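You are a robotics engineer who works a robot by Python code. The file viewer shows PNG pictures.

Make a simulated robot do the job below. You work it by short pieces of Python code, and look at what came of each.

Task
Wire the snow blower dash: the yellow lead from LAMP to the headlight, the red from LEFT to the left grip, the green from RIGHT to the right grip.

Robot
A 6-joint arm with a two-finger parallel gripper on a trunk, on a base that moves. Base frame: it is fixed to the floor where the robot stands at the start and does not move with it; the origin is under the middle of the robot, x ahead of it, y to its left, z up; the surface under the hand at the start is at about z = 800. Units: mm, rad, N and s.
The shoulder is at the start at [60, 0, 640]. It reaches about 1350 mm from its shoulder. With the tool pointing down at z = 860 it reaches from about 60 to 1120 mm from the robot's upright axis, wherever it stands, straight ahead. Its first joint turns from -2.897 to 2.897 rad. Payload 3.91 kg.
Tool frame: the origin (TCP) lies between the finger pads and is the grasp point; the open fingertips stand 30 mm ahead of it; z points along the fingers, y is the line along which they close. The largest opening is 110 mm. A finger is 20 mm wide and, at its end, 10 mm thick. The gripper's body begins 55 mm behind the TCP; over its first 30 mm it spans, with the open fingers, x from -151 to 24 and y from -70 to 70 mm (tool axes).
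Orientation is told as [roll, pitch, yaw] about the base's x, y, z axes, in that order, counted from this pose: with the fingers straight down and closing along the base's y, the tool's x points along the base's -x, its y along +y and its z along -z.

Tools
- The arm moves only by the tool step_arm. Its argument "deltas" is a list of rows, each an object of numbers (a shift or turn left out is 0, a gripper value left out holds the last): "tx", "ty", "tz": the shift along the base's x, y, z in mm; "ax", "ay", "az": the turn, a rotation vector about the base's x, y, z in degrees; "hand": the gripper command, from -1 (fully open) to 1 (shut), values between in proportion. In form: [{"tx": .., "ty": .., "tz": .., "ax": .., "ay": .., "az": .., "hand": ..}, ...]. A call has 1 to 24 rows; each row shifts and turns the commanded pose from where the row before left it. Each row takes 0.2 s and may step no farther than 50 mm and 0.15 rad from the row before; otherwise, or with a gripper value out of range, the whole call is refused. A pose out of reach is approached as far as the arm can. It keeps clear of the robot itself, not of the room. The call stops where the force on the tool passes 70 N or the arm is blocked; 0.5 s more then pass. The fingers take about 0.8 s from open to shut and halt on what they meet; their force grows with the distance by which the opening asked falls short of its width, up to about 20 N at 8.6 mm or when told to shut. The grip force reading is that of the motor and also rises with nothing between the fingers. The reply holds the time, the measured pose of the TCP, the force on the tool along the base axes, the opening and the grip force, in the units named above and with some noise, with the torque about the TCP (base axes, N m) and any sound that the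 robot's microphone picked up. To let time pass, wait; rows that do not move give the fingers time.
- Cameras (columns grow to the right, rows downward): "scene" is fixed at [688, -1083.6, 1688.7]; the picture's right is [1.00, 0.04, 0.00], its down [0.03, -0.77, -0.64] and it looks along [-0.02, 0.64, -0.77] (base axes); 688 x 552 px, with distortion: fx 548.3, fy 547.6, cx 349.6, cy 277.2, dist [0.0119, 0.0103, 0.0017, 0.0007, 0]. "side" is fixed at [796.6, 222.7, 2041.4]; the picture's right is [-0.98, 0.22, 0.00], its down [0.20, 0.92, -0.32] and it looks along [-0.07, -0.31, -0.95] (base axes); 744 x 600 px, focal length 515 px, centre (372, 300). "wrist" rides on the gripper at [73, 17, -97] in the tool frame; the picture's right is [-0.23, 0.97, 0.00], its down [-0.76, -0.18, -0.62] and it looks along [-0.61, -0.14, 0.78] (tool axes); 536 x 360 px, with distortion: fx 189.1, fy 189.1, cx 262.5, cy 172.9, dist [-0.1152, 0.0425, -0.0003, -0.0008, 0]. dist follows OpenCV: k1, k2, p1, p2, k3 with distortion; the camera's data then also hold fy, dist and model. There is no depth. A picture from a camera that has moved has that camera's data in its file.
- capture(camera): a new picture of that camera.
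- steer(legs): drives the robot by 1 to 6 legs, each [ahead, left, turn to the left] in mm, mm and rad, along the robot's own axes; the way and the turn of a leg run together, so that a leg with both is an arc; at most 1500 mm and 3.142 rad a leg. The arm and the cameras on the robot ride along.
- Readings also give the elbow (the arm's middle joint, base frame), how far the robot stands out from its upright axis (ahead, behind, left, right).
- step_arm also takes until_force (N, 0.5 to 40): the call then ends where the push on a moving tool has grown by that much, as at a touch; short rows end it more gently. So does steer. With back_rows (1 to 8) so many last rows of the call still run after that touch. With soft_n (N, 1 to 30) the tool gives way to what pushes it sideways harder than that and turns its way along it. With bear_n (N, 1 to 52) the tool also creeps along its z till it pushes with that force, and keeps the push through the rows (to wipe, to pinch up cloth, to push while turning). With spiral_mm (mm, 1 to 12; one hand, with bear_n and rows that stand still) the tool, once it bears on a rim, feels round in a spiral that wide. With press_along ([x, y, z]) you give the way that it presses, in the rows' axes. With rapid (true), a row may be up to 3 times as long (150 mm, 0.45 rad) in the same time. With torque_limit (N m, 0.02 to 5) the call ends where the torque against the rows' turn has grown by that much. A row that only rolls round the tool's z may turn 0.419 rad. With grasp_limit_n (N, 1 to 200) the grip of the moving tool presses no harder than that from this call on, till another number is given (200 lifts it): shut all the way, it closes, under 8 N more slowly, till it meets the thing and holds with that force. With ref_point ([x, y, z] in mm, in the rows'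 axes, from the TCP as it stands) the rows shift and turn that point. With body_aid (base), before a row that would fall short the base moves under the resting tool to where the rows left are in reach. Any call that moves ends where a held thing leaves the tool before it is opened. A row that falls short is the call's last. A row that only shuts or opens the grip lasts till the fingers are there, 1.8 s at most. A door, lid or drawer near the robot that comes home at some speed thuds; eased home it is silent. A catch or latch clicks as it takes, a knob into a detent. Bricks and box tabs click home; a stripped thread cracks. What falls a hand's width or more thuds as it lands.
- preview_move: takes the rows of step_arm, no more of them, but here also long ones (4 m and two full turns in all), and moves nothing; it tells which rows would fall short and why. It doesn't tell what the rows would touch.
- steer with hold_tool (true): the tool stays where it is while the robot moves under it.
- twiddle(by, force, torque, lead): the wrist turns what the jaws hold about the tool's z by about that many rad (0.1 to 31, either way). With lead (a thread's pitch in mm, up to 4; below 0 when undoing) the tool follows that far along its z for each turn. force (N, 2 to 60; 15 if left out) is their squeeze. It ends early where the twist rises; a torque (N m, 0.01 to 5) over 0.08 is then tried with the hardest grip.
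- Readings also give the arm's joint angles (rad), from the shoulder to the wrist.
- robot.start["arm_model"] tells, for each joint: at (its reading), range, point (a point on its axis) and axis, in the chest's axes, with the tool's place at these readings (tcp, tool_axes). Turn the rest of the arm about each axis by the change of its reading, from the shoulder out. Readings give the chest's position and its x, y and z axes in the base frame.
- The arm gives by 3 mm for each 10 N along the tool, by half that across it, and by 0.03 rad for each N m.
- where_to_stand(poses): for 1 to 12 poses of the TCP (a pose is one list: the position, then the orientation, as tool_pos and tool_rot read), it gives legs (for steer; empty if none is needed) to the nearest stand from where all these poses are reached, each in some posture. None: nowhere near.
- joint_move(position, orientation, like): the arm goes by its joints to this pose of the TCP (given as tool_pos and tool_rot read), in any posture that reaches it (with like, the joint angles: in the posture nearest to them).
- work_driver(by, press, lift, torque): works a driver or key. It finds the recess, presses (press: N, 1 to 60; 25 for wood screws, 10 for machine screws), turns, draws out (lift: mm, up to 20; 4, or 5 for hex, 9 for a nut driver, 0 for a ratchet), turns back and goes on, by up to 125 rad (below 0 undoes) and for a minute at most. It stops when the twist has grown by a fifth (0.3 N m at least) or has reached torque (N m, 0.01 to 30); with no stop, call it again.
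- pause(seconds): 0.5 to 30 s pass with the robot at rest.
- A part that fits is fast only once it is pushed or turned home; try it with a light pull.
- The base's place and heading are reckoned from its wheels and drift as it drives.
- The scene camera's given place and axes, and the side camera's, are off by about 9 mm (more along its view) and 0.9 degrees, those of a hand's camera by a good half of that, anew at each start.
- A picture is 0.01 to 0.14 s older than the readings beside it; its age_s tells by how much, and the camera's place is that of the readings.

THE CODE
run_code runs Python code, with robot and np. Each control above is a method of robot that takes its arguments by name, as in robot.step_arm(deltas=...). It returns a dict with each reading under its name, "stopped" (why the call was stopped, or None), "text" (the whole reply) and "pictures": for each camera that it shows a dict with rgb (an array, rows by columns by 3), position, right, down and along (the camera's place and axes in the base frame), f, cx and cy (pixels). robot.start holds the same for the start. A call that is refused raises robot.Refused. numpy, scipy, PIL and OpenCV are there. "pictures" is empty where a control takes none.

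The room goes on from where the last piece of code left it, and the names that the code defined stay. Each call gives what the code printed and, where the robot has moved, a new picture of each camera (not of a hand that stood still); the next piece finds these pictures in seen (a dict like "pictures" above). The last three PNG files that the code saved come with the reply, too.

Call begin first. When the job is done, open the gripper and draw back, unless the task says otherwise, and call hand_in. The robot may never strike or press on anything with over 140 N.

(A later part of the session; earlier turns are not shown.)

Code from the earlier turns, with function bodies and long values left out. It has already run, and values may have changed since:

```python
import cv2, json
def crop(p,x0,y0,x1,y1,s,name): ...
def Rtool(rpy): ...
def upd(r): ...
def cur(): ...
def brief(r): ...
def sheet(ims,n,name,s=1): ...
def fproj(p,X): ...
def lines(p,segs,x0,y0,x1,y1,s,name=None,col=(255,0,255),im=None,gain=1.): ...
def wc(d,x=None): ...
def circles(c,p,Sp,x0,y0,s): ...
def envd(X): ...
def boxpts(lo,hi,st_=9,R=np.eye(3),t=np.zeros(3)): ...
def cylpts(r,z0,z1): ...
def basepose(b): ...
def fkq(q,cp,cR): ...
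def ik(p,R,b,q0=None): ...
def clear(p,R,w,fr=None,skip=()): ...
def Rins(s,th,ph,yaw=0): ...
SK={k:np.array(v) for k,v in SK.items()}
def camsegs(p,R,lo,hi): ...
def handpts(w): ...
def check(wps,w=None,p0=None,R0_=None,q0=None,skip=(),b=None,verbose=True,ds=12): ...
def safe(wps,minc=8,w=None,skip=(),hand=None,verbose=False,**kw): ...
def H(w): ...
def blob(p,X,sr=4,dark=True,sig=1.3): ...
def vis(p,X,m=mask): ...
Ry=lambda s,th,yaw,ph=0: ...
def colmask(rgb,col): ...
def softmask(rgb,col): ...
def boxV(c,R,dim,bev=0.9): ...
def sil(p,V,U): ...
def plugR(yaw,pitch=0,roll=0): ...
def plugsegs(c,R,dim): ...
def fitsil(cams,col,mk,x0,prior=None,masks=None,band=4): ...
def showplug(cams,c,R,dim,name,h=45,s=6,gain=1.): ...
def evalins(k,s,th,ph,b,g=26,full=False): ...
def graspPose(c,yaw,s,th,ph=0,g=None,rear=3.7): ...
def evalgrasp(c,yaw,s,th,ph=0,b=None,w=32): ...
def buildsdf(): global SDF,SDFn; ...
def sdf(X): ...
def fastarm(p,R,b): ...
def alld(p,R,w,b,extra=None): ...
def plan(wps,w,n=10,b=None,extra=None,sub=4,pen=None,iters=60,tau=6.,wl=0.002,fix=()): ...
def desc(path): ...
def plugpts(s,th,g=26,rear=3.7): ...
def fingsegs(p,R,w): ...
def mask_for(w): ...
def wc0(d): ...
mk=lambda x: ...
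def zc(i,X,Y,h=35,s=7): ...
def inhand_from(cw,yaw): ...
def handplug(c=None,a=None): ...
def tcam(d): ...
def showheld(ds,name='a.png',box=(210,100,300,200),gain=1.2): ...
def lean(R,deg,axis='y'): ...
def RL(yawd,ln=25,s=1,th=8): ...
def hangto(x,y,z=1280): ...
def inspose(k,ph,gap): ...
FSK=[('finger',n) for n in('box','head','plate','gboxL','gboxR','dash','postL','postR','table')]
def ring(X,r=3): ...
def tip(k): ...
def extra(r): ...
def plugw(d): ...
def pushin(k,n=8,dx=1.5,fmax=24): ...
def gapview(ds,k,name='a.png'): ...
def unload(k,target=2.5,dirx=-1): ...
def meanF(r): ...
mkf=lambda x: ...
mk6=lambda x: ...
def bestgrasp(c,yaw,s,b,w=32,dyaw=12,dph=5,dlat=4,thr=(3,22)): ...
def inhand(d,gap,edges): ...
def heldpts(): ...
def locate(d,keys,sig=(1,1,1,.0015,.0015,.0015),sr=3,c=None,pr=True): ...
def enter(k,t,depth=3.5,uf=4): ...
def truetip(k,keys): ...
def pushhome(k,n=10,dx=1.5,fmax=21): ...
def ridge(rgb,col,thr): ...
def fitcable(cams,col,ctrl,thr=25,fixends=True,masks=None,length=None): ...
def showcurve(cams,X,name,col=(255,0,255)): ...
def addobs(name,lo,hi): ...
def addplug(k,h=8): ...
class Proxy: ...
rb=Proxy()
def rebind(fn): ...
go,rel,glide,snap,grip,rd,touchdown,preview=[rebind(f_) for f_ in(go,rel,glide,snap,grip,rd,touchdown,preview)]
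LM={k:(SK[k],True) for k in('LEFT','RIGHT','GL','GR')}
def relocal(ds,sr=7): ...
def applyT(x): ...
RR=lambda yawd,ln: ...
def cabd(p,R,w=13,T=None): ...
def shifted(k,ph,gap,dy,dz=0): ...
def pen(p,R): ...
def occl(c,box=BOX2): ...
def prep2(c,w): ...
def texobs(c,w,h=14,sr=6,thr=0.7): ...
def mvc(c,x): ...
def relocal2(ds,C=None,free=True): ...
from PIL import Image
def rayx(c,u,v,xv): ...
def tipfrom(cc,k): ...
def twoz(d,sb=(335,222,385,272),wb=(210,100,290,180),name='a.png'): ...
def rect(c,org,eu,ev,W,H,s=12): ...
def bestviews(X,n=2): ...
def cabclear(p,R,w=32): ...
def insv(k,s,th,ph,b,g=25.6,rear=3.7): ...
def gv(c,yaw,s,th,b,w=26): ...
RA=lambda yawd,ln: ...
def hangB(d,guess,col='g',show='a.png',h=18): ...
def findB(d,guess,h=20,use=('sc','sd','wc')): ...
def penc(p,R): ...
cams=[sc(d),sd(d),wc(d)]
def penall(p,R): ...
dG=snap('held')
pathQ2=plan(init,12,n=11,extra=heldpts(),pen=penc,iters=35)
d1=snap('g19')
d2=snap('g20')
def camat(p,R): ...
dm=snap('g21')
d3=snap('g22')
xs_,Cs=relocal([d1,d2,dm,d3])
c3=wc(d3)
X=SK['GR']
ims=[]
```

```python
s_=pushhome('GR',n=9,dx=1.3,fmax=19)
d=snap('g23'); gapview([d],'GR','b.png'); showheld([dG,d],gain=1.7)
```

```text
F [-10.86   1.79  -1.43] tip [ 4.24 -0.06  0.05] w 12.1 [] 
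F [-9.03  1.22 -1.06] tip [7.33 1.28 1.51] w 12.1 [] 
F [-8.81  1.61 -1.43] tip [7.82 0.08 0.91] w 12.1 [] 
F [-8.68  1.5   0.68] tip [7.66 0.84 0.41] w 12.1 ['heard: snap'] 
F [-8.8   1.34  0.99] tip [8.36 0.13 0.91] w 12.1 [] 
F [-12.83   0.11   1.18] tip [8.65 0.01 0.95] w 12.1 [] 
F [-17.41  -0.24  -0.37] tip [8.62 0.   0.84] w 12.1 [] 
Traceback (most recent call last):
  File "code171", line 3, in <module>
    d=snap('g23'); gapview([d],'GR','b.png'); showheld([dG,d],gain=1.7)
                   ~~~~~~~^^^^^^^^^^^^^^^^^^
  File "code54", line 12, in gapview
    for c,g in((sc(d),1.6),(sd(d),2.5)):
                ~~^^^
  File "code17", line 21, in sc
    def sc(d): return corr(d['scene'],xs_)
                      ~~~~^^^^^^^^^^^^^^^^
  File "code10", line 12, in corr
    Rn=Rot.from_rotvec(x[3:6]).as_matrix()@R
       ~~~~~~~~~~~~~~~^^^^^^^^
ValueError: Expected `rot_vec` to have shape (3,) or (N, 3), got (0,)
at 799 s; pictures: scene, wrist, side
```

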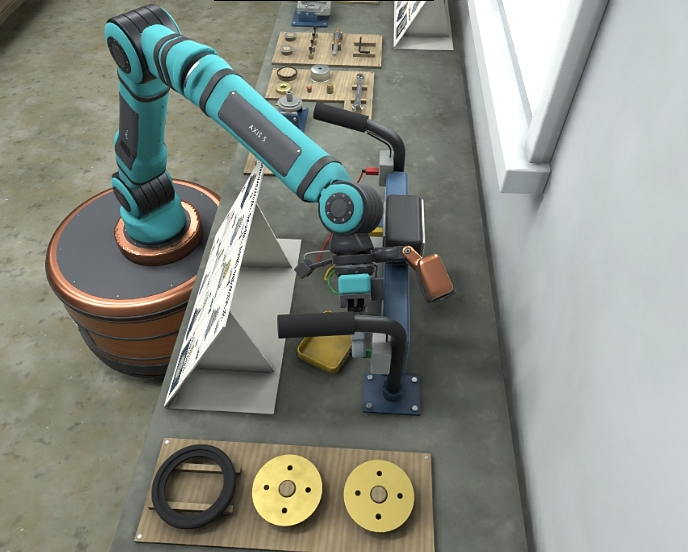

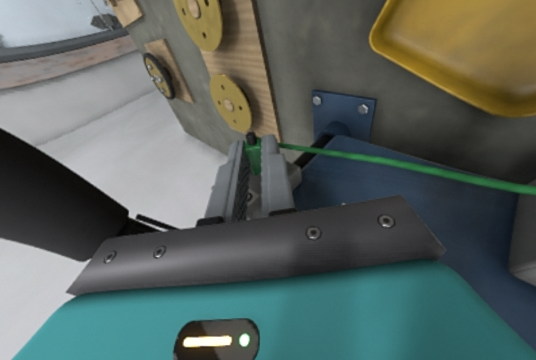

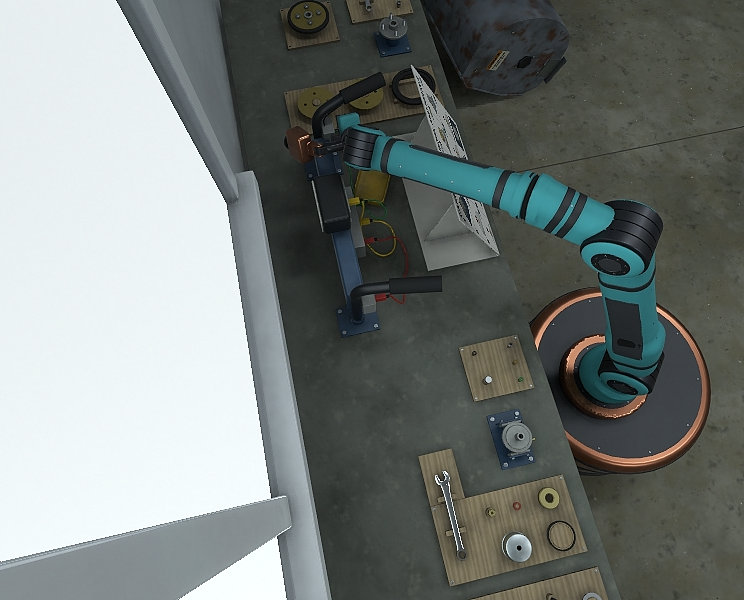

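```python
SC0=cams[0]
def sc(d):
    c=dict(SC0); c['rgb']=d['scene']['rgb']; return c
d_push=d
unload('GR',3)
d=snap('g24')
gapview([d_push,d],'GR','b.png'); showheld([dG,d],gain=1.7)
```

```text
>> ['mean force: [-8.9, -2.27, 1.5]']
dx -3 tip [8.64 0.13 0.79]
  >> ['mean force: [-3.79, -2.04, -0.39]']
dx -2.16 tip [8.56 0.03 0.92]
  >> ['mean force: [2.79, -1.55, -0.33]']
dx -1.23 tip [8.64 0.16 0.89]
at 804 s; pictures: scene, wrist, side, b.png, a.png
```

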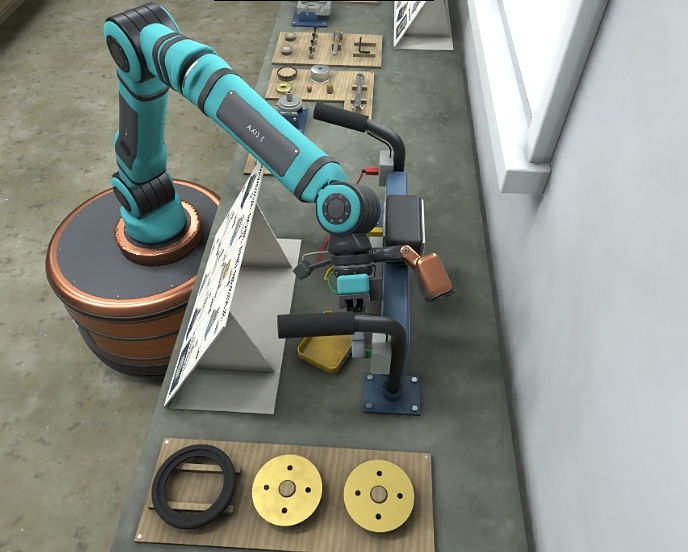

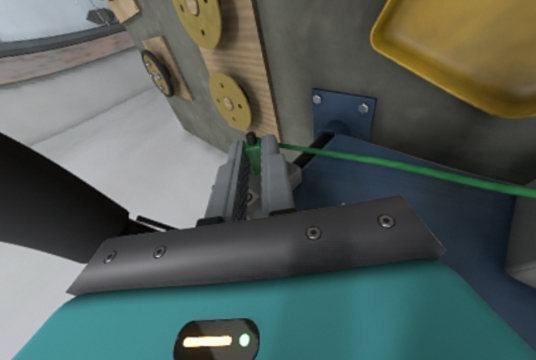

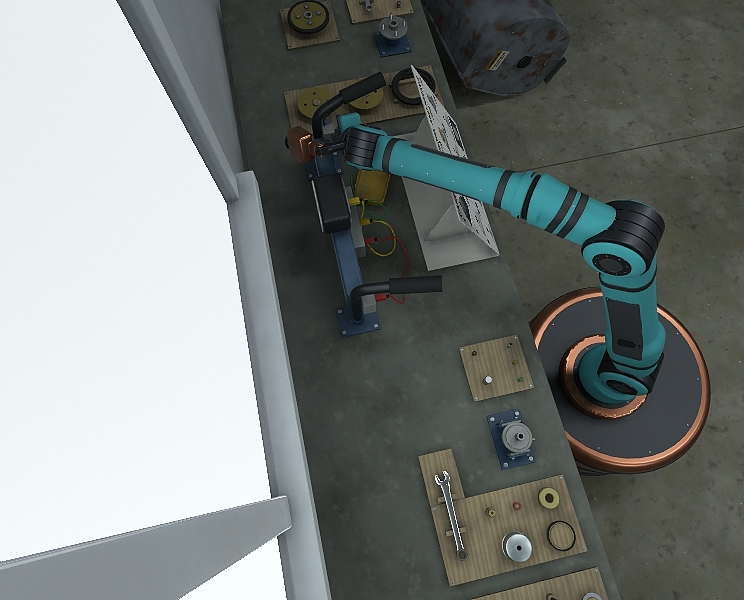

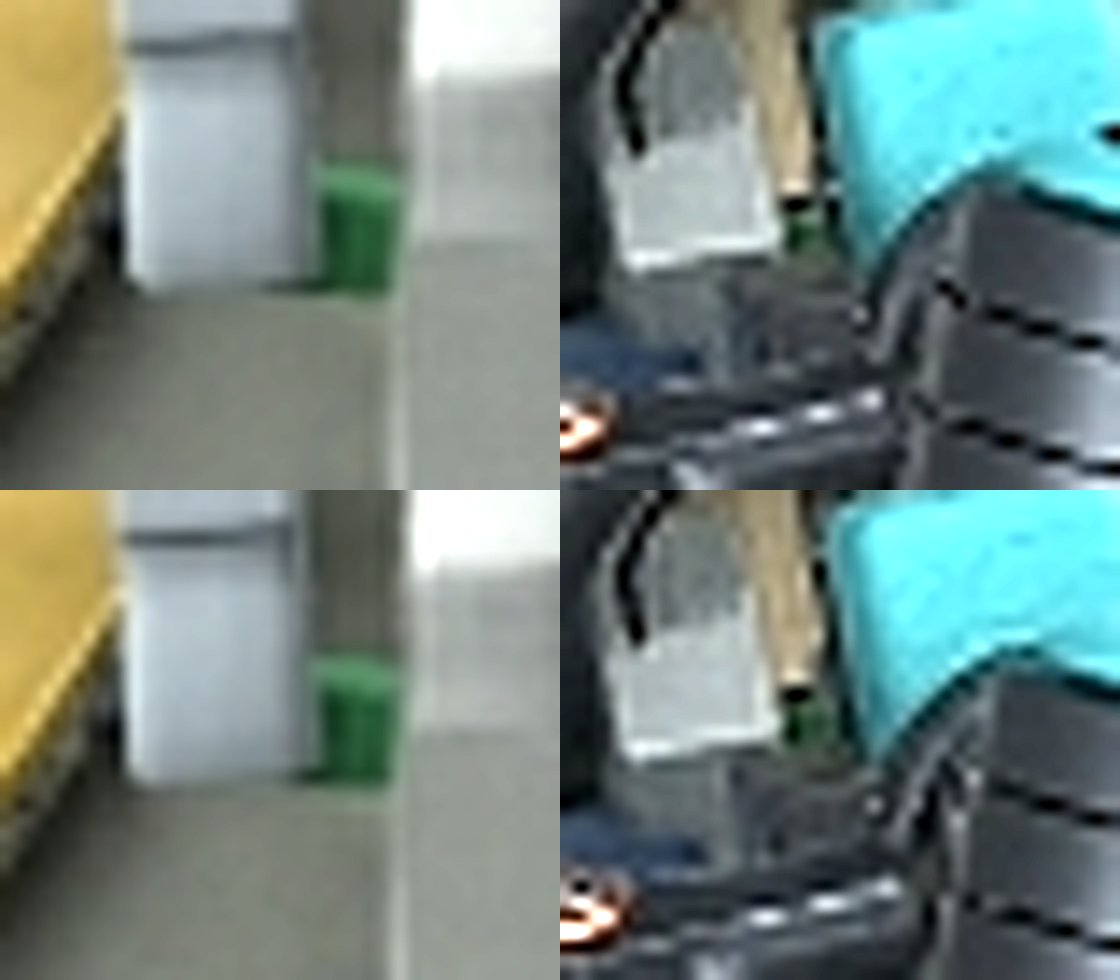

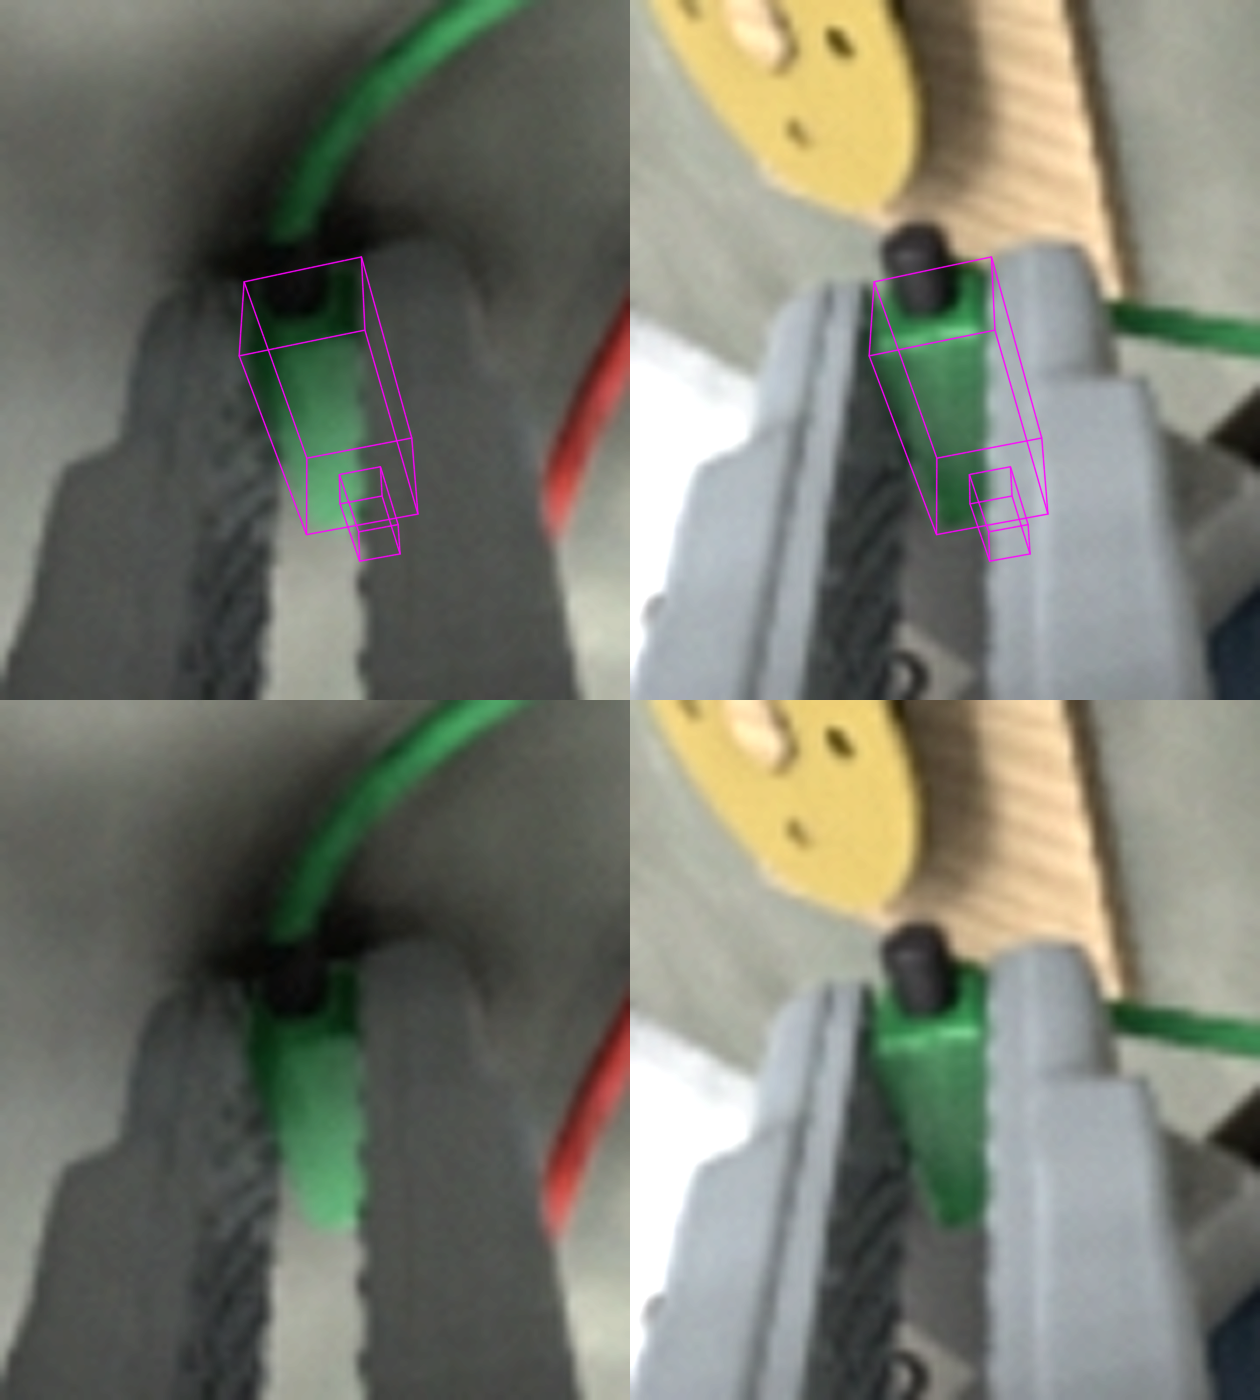

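```python
rel(dx=0.6,dy=-0.2,n=2,still=3)
p,R=cur()
w1=(p-R[:,2]*21+[-5,-1.5,1.5],R)
c=check([w1],w=21,skip=FSK); print(c)
if c[0]>9:
    grip(21)
    p,R=cur(); glide(p-R[:,2]*21+[-5,-1.5,1.5],R,step=3)
    addplug('GR')
    d=snap('g25'); crop(wc(d),190,70,370,210,6,'a.png')
    p,R=cur()
    wps=[pathQ2[10],pathQ2[9],pathQ2[8],pathQ2[7],(np.array([625,-450,1090.]),Rtool([-0.15,-0.03,0.6])),(np.array([610,-380,1170.]),Rtool([0,-0.2,0.5]))]
    print(check(wps,w=21,skip=FSK))
```

```text
t 804.8 pos [680.69, -582.41, 950.5] rot [-0.817, -0.081, 0.0795] F [4.3, 0.1, -1.3] T [0.04, -0.05, 0.04] w 12.1 gf 19.5 stop None {}
leg 0 [ 673. -569.  966.] (15.8, 'copper', 'head', np.float64(1.0)) q [ 0.73  0.38  0.    1.39 -0.71  0.82 -0.4 ]
(15.8, 'copper', 'head', np.float64(1.0))
t 806.2 pos [680.3, -582.2, 951.2] rot [-0.815, -0.079, 0.0795] F [-0.8, 0.8, -0.6] T [0.03, -0.03, 0.0] w 21.0 gf 0.1 stop None {}
t 808.4 pos [672.31, -568.33, 967.4] rot [-0.815, -0.079, 0.0795] F [0.4, 0.5, 0.5] T [-0.01, -0.01, -0.01] w 21.0 gf 0.0 stop None {}
leg 0 [ 644. -562.  982.] (14.7, 'finger', 'plugGR', np.float64(0.33)) q [ 0.76  0.36  0.    1.37 -0.53  0.9  -0.58]
leg 1 [ 651. -545. 1008.] (30.4, 'cam', 'poster', np.float64(0.25)) q [ 0.78  0.36  0.    1.29 -0.29  1.03 -0.84]
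leg 2 [ 649. -521. 1020.] (31.7, 'copper', 'head', np.float64(0.25)) q [ 0.79  0.35  0.    1.27 -0.13  1.1  -1.1 ]
leg 3 [ 644. -496. 1021.] (39.9, 'cam', 'poster', np.float64(0.25)) q [ 0.79  0.33  0.    1.28 -0.04  1.17 -1.33]
leg 4 [ 625. -450. 1090.] (50.5, 'cam', 'poster', np.float64(0.12)) q [ 0.77  0.34  0.    1.12 -0.01  1.53 -1.35]
leg 5 [ 610. -380. 1170.] (99.2, 'body', 'poster', np.float64(0.11)) q [ 0.77  0.3   0.    1.02  0.19  1.75 -1.21]
(14.7, 'finger', 'plugGR', np.float64(0.33))
at 809 s; pictures: scene, wrist, side, a.png
```

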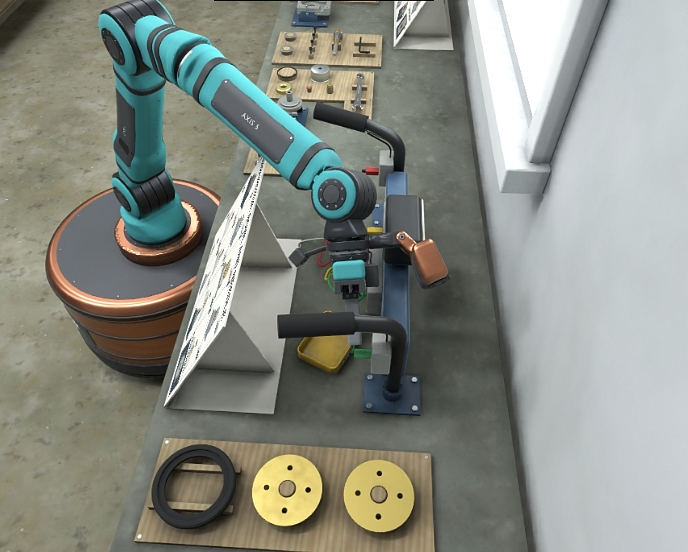

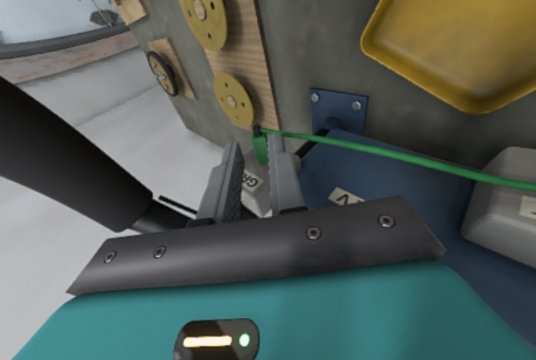

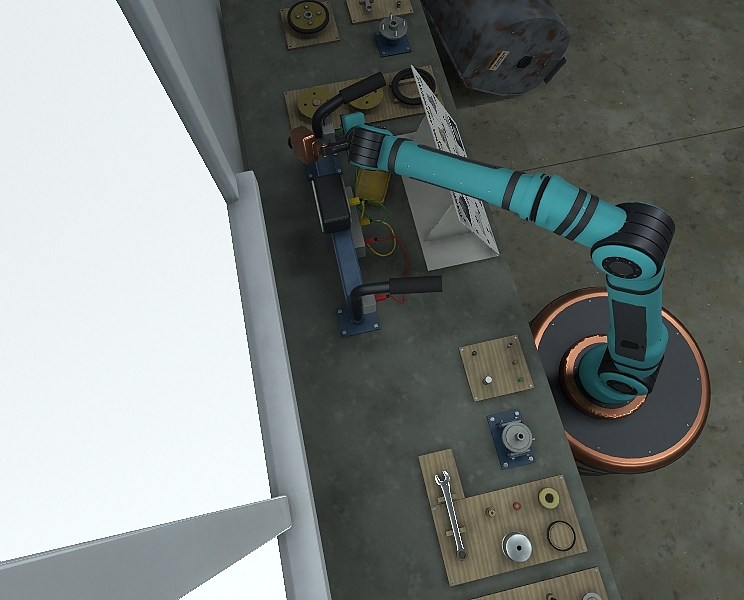

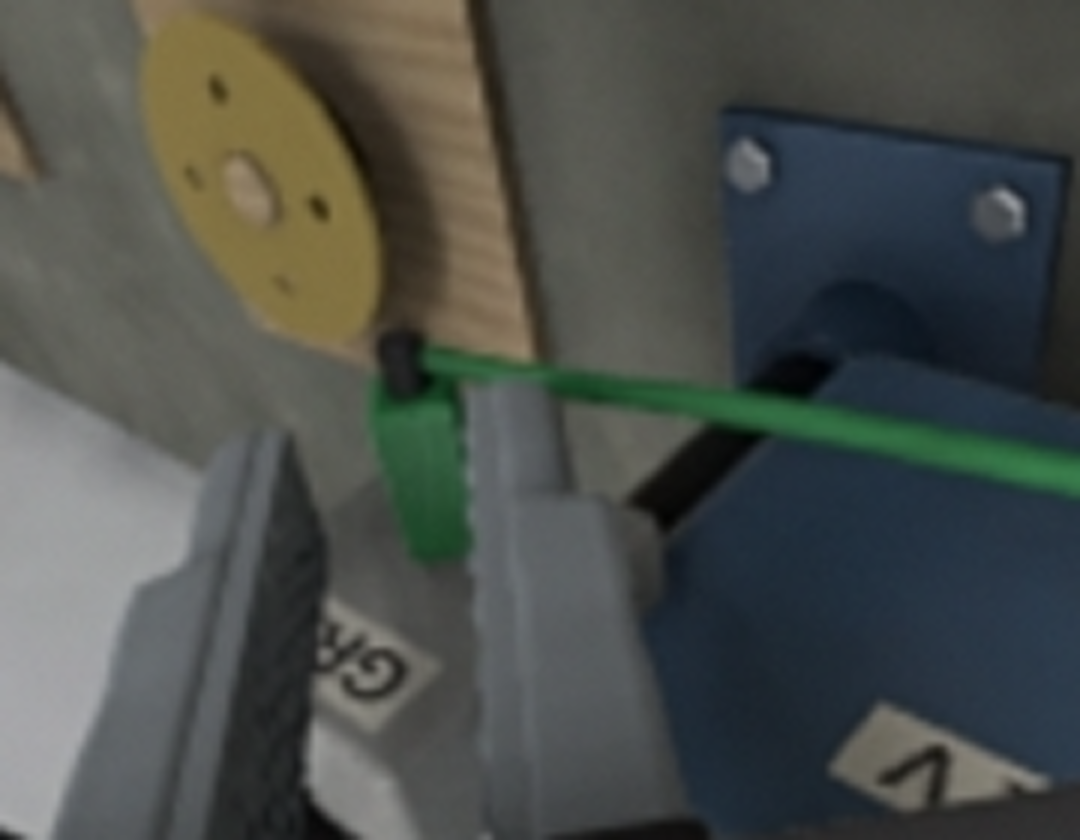

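```python
glide(*wps[0],step=3,astep=0.025)
r=safe(wps[1:4],step=7,astep=0.04,skip=FSK)
dA=snap('f1')
r=safe(wps[4:],step=12,astep=0.05)
dB=snap('f2')
Image.fromarray(np.vstack([np.asarray(Image.fromarray(dd['wrist']['rgb']).resize((1072,720),Image.BICUBIC)) for dd in (dA,dB)])).save('a.png')
```

```text
t 811.8 pos [645.57, -561.21, 981.0] rot [-0.694, -0.066, 0.0835] F [0.2, 1.3, 0.5] T [0.0, 0.0, -0.04] w 21.0 gf 0.1 stop None {}
min clearance (31.3, 'cam', 'poster', np.float64(0.5))
t 816.6 pos [644.03, -495.79, 1021.2] rot [-0.357, -0.05, 0.5775] F [-0.3, 0.2, 0.5] T [-0.01, 0.0, -0.03] w 21.0 gf 0.0 stop None {}
min clearance (50.9, 'cam', 'poster', np.float64(0.12))
t 821.3 pos [612.01, -379.52, 1170.2] rot [0.008, -0.201, 0.4985] F [0.6, -0.7, 0.0] T [0.0, 0.0, 0.01] w 21.0 gf 0.1 stop None {}
at 822 s; pictures: scene, wrist, side, a.png
```

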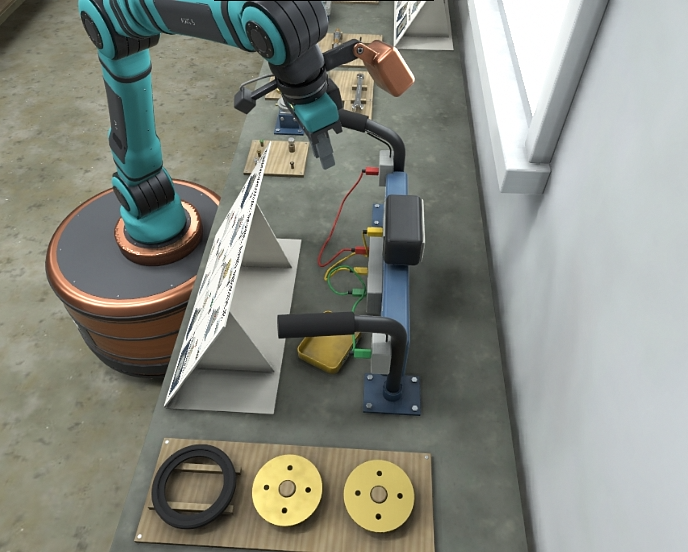

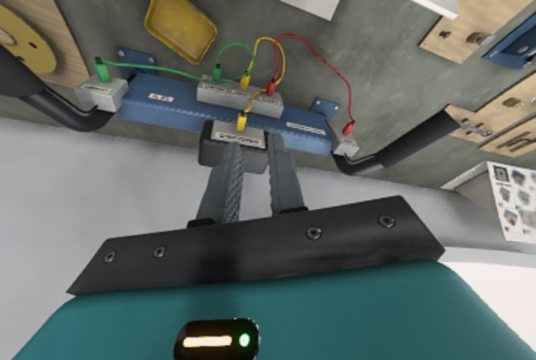

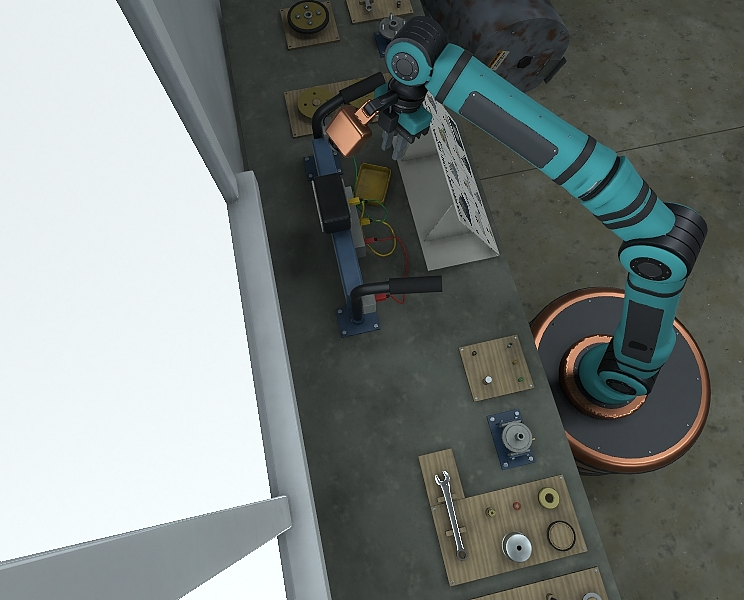

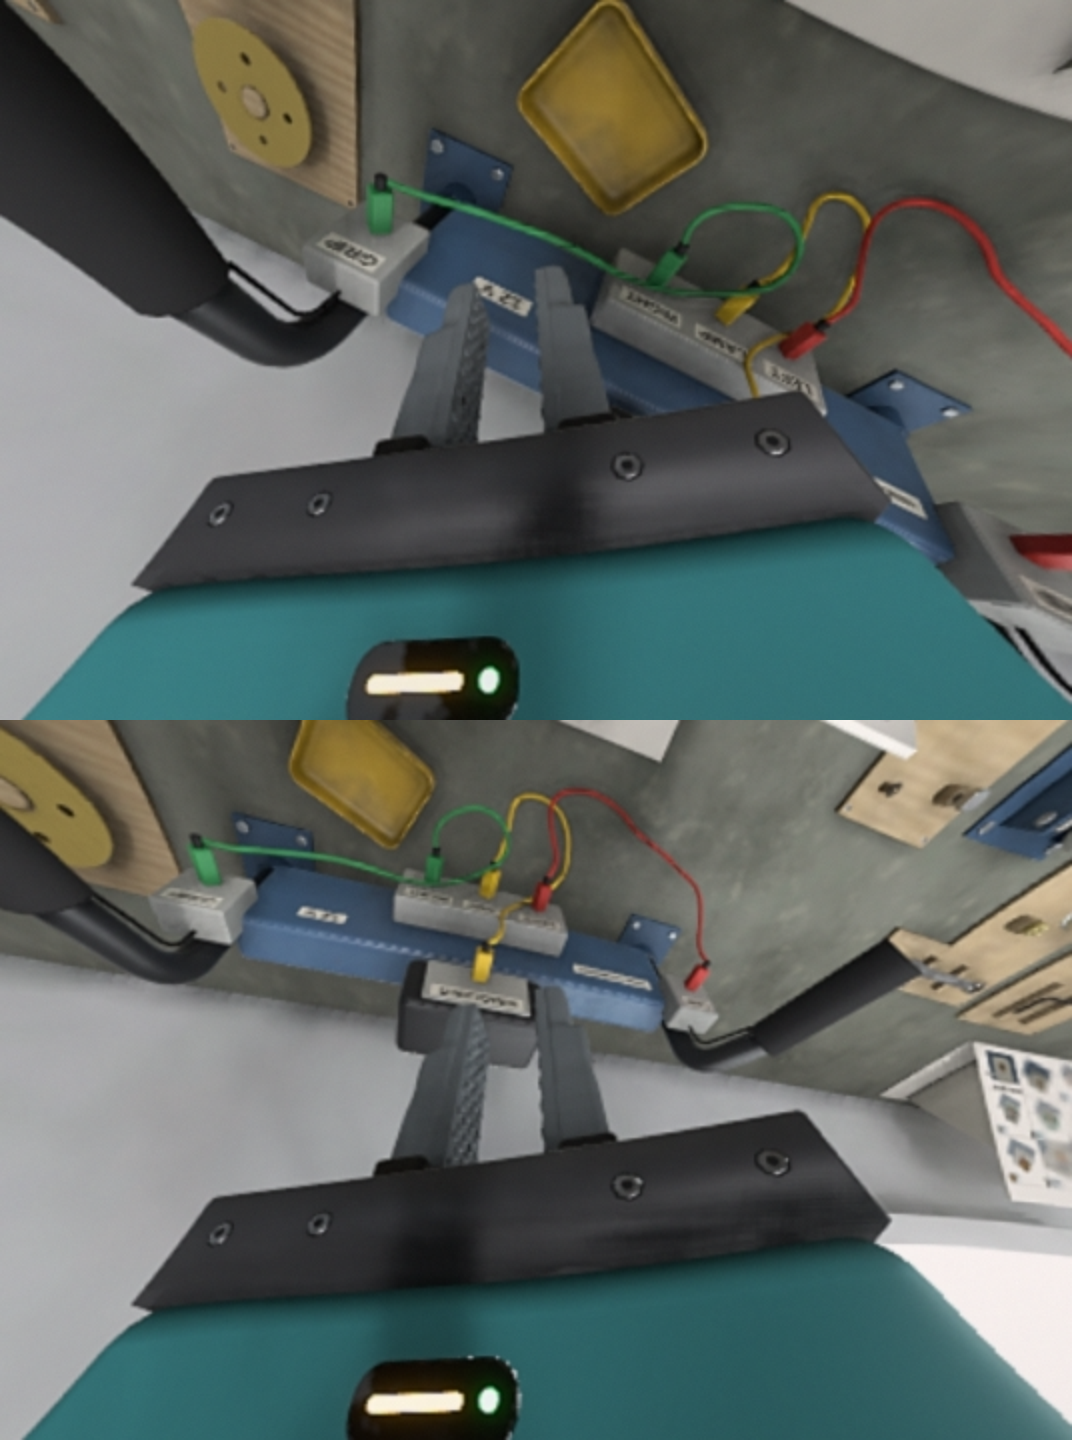

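```python
wps=[(np.array([560,-230,1210.]),Rtool([0,-0.3,0.3])),(np.array([450,-20,1200.]),Rtool([0,-0.25,0.1])),(np.array([400,90,1150.]),Rtool([0,-0.1,0.0]))]
print(preview(wps))
r=safe(wps,step=22,astep=0.08,minc=40,verbose=True)
r=upd(robot.step_arm(deltas=[{'hand':-1.0}]+[{'tx':0.}]*5)); brief(r)
upd(rb.pause(3))
dF=snap('final')
c=sc(dF); o=[]
for k in('HEAD','LAMP','LEFT','GL','RIGHT','GR'):
    u,v=np.round(fproj(c,SK[k]-[12,0,0])).astype(int)
    S=SK[k]; o.append(lines(c,[(S-[26.5,7,-7],S-[26.5,-7,7])],u-18,v-12,u+18,v+12,14,gain=1.25))
sheet(o,3,'a.png')
s0=robot.start['pictures']
def cmp(nm,box):
    a=s0[nm]['rgb'].astype(float); b=dF[nm]['rgb'].astype(float); b2=b*a.mean()/b.mean()
    df=np.clip(np.abs(cv2.GaussianBlur(a,(0,0),1)-cv2.GaussianBlur(b2,(0,0),1)).max(2)*5,0,255)
    x0,y0,x1,y1=box
    return np.hstack([a[y0:y1,x0:x1],b[y0:y1,x0:x1],np.repeat(df[y0:y1,x0:x1,None],3,2)]).astype(np.uint8)
Image.fromarray(cmp('scene',(120,0,540,552))).save('b.png'); Image.fromarray(cmp('side',(240,0,620,600))).save('c.png')
```

```text
every row is in reach
None
leg 0 [ 560. -230. 1210.] (117.6, 'finger', 'poster', np.float64(0.43)) q [ 0.67  0.03  0.    1.3   0.24  1.63 -0.91]
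leg 1 [ 450.  -20. 1200.] (118.0, 'finger', 'poster', np.float64(0.25)) q [ 0.36 -0.3   0.    1.63  0.11  1.59 -0.43]
leg 2 [ 400.   90. 1150.] (162.4, 'finger', 'gripL', np.float64(0.09)) q [ 0.07 -0.39  0.    1.77  0.    1.66 -0.05]
min clearance (117.6, 'finger', 'poster', np.float64(0.43))
t 828.9 pos [399.25, 87.0, 1149.9] rot [-0.003, -0.099, 0.0085] F [-0.2, 0.2, 0.3] T [0.01, 0.0, 0.02] w 21.0 gf 0.1 stop None {}
t 830.8 pos [396.7, 90.9, 1150.1] rot [-0.002, -0.095, 0.016] F [-0.3, -0.1, -0.2] T [0.0, 0.01, 0.0] w 109.7 gf 0.0 stop None {}
at 834 s; pictures: scene, wrist, side, a.png, b.png, c.png
```

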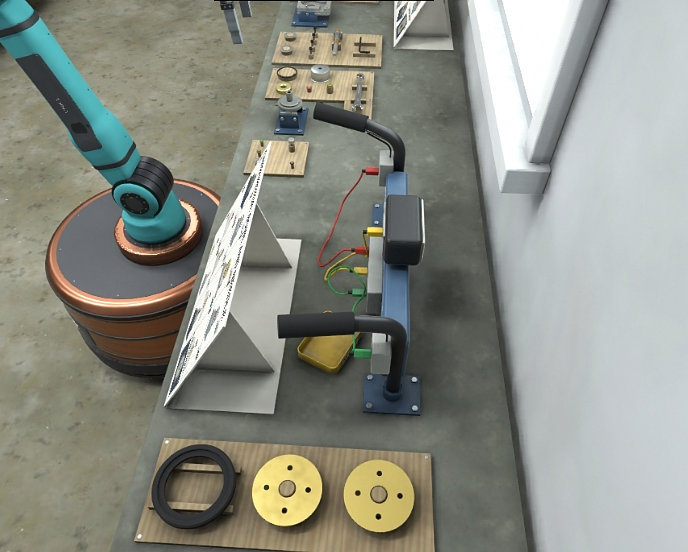

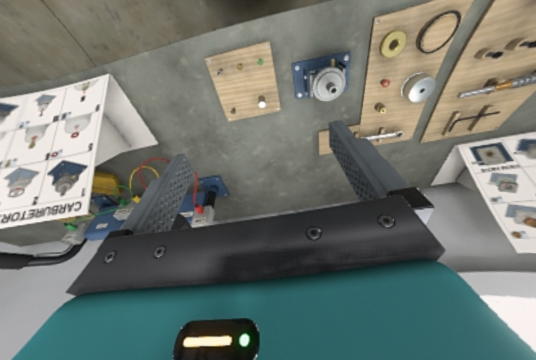

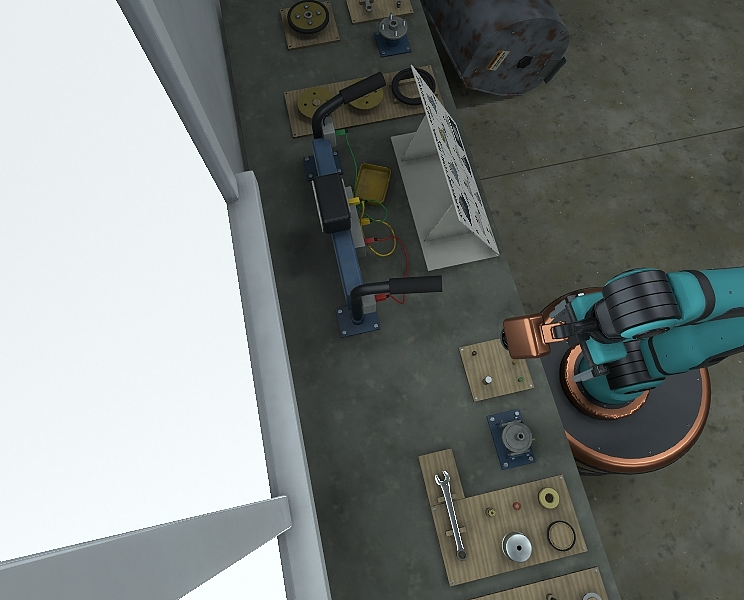

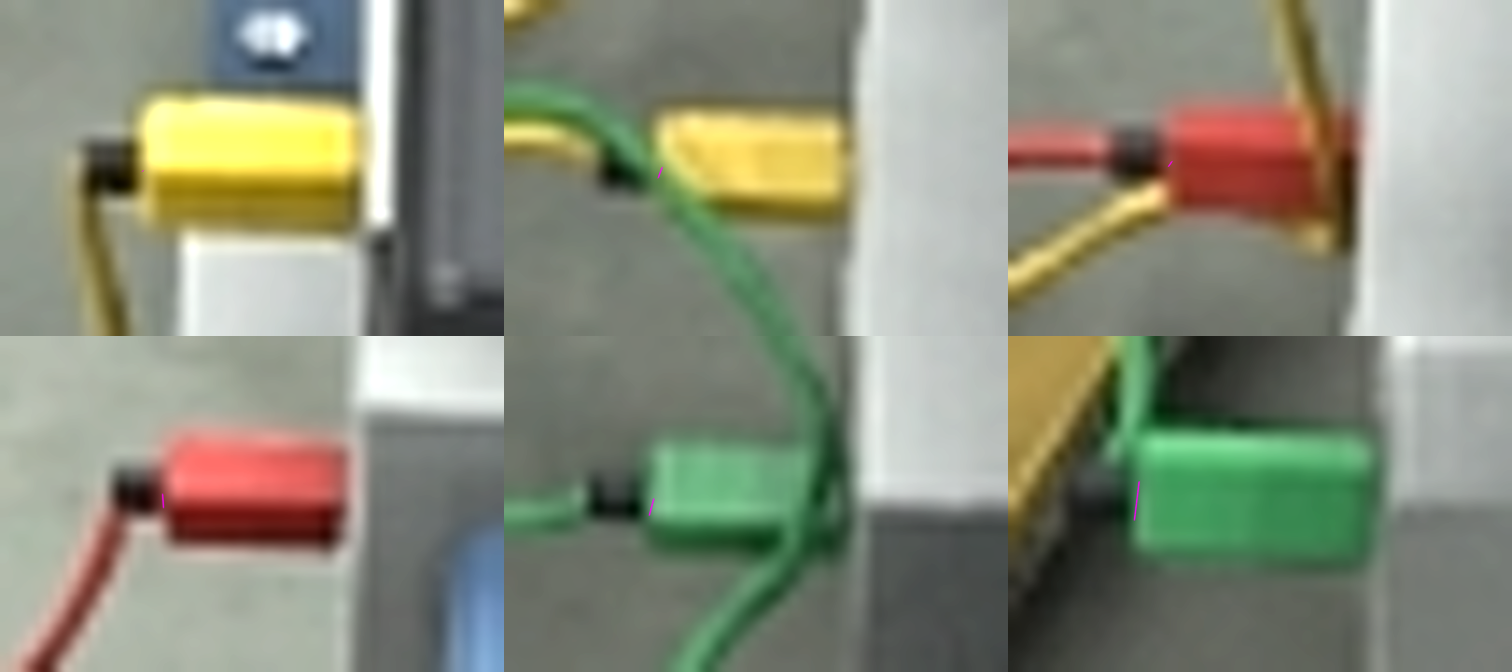

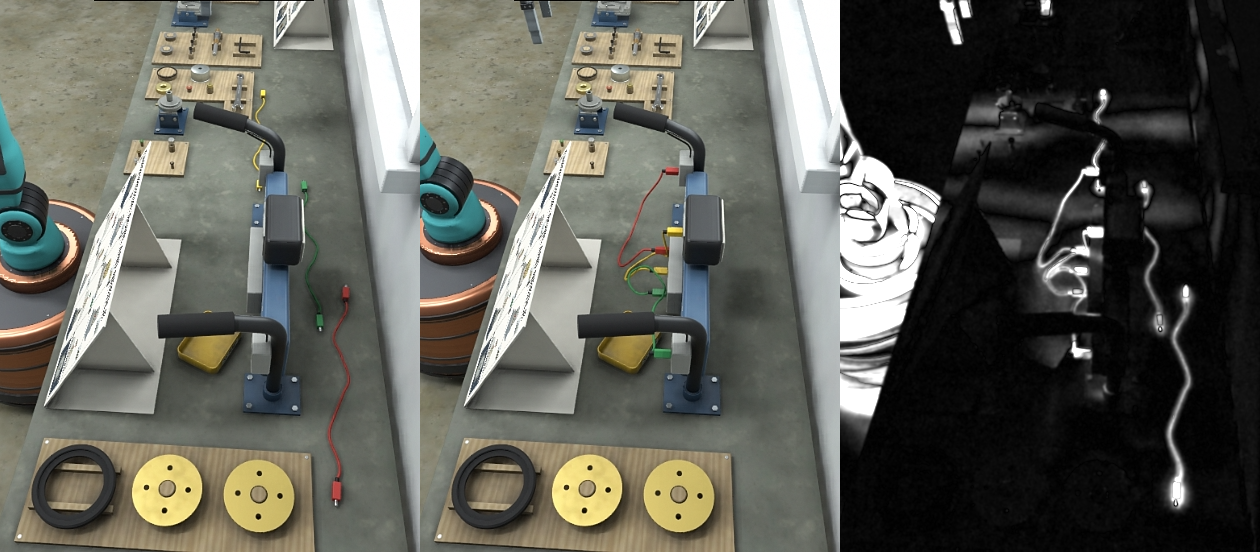

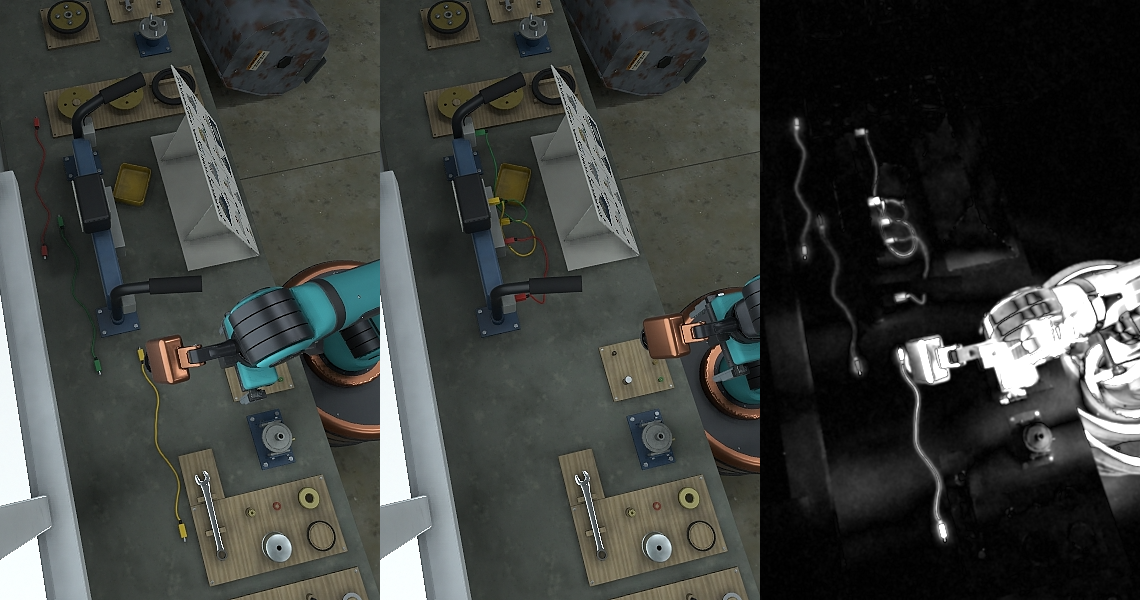

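Request:
hand_in()

```text
Handed in.
```

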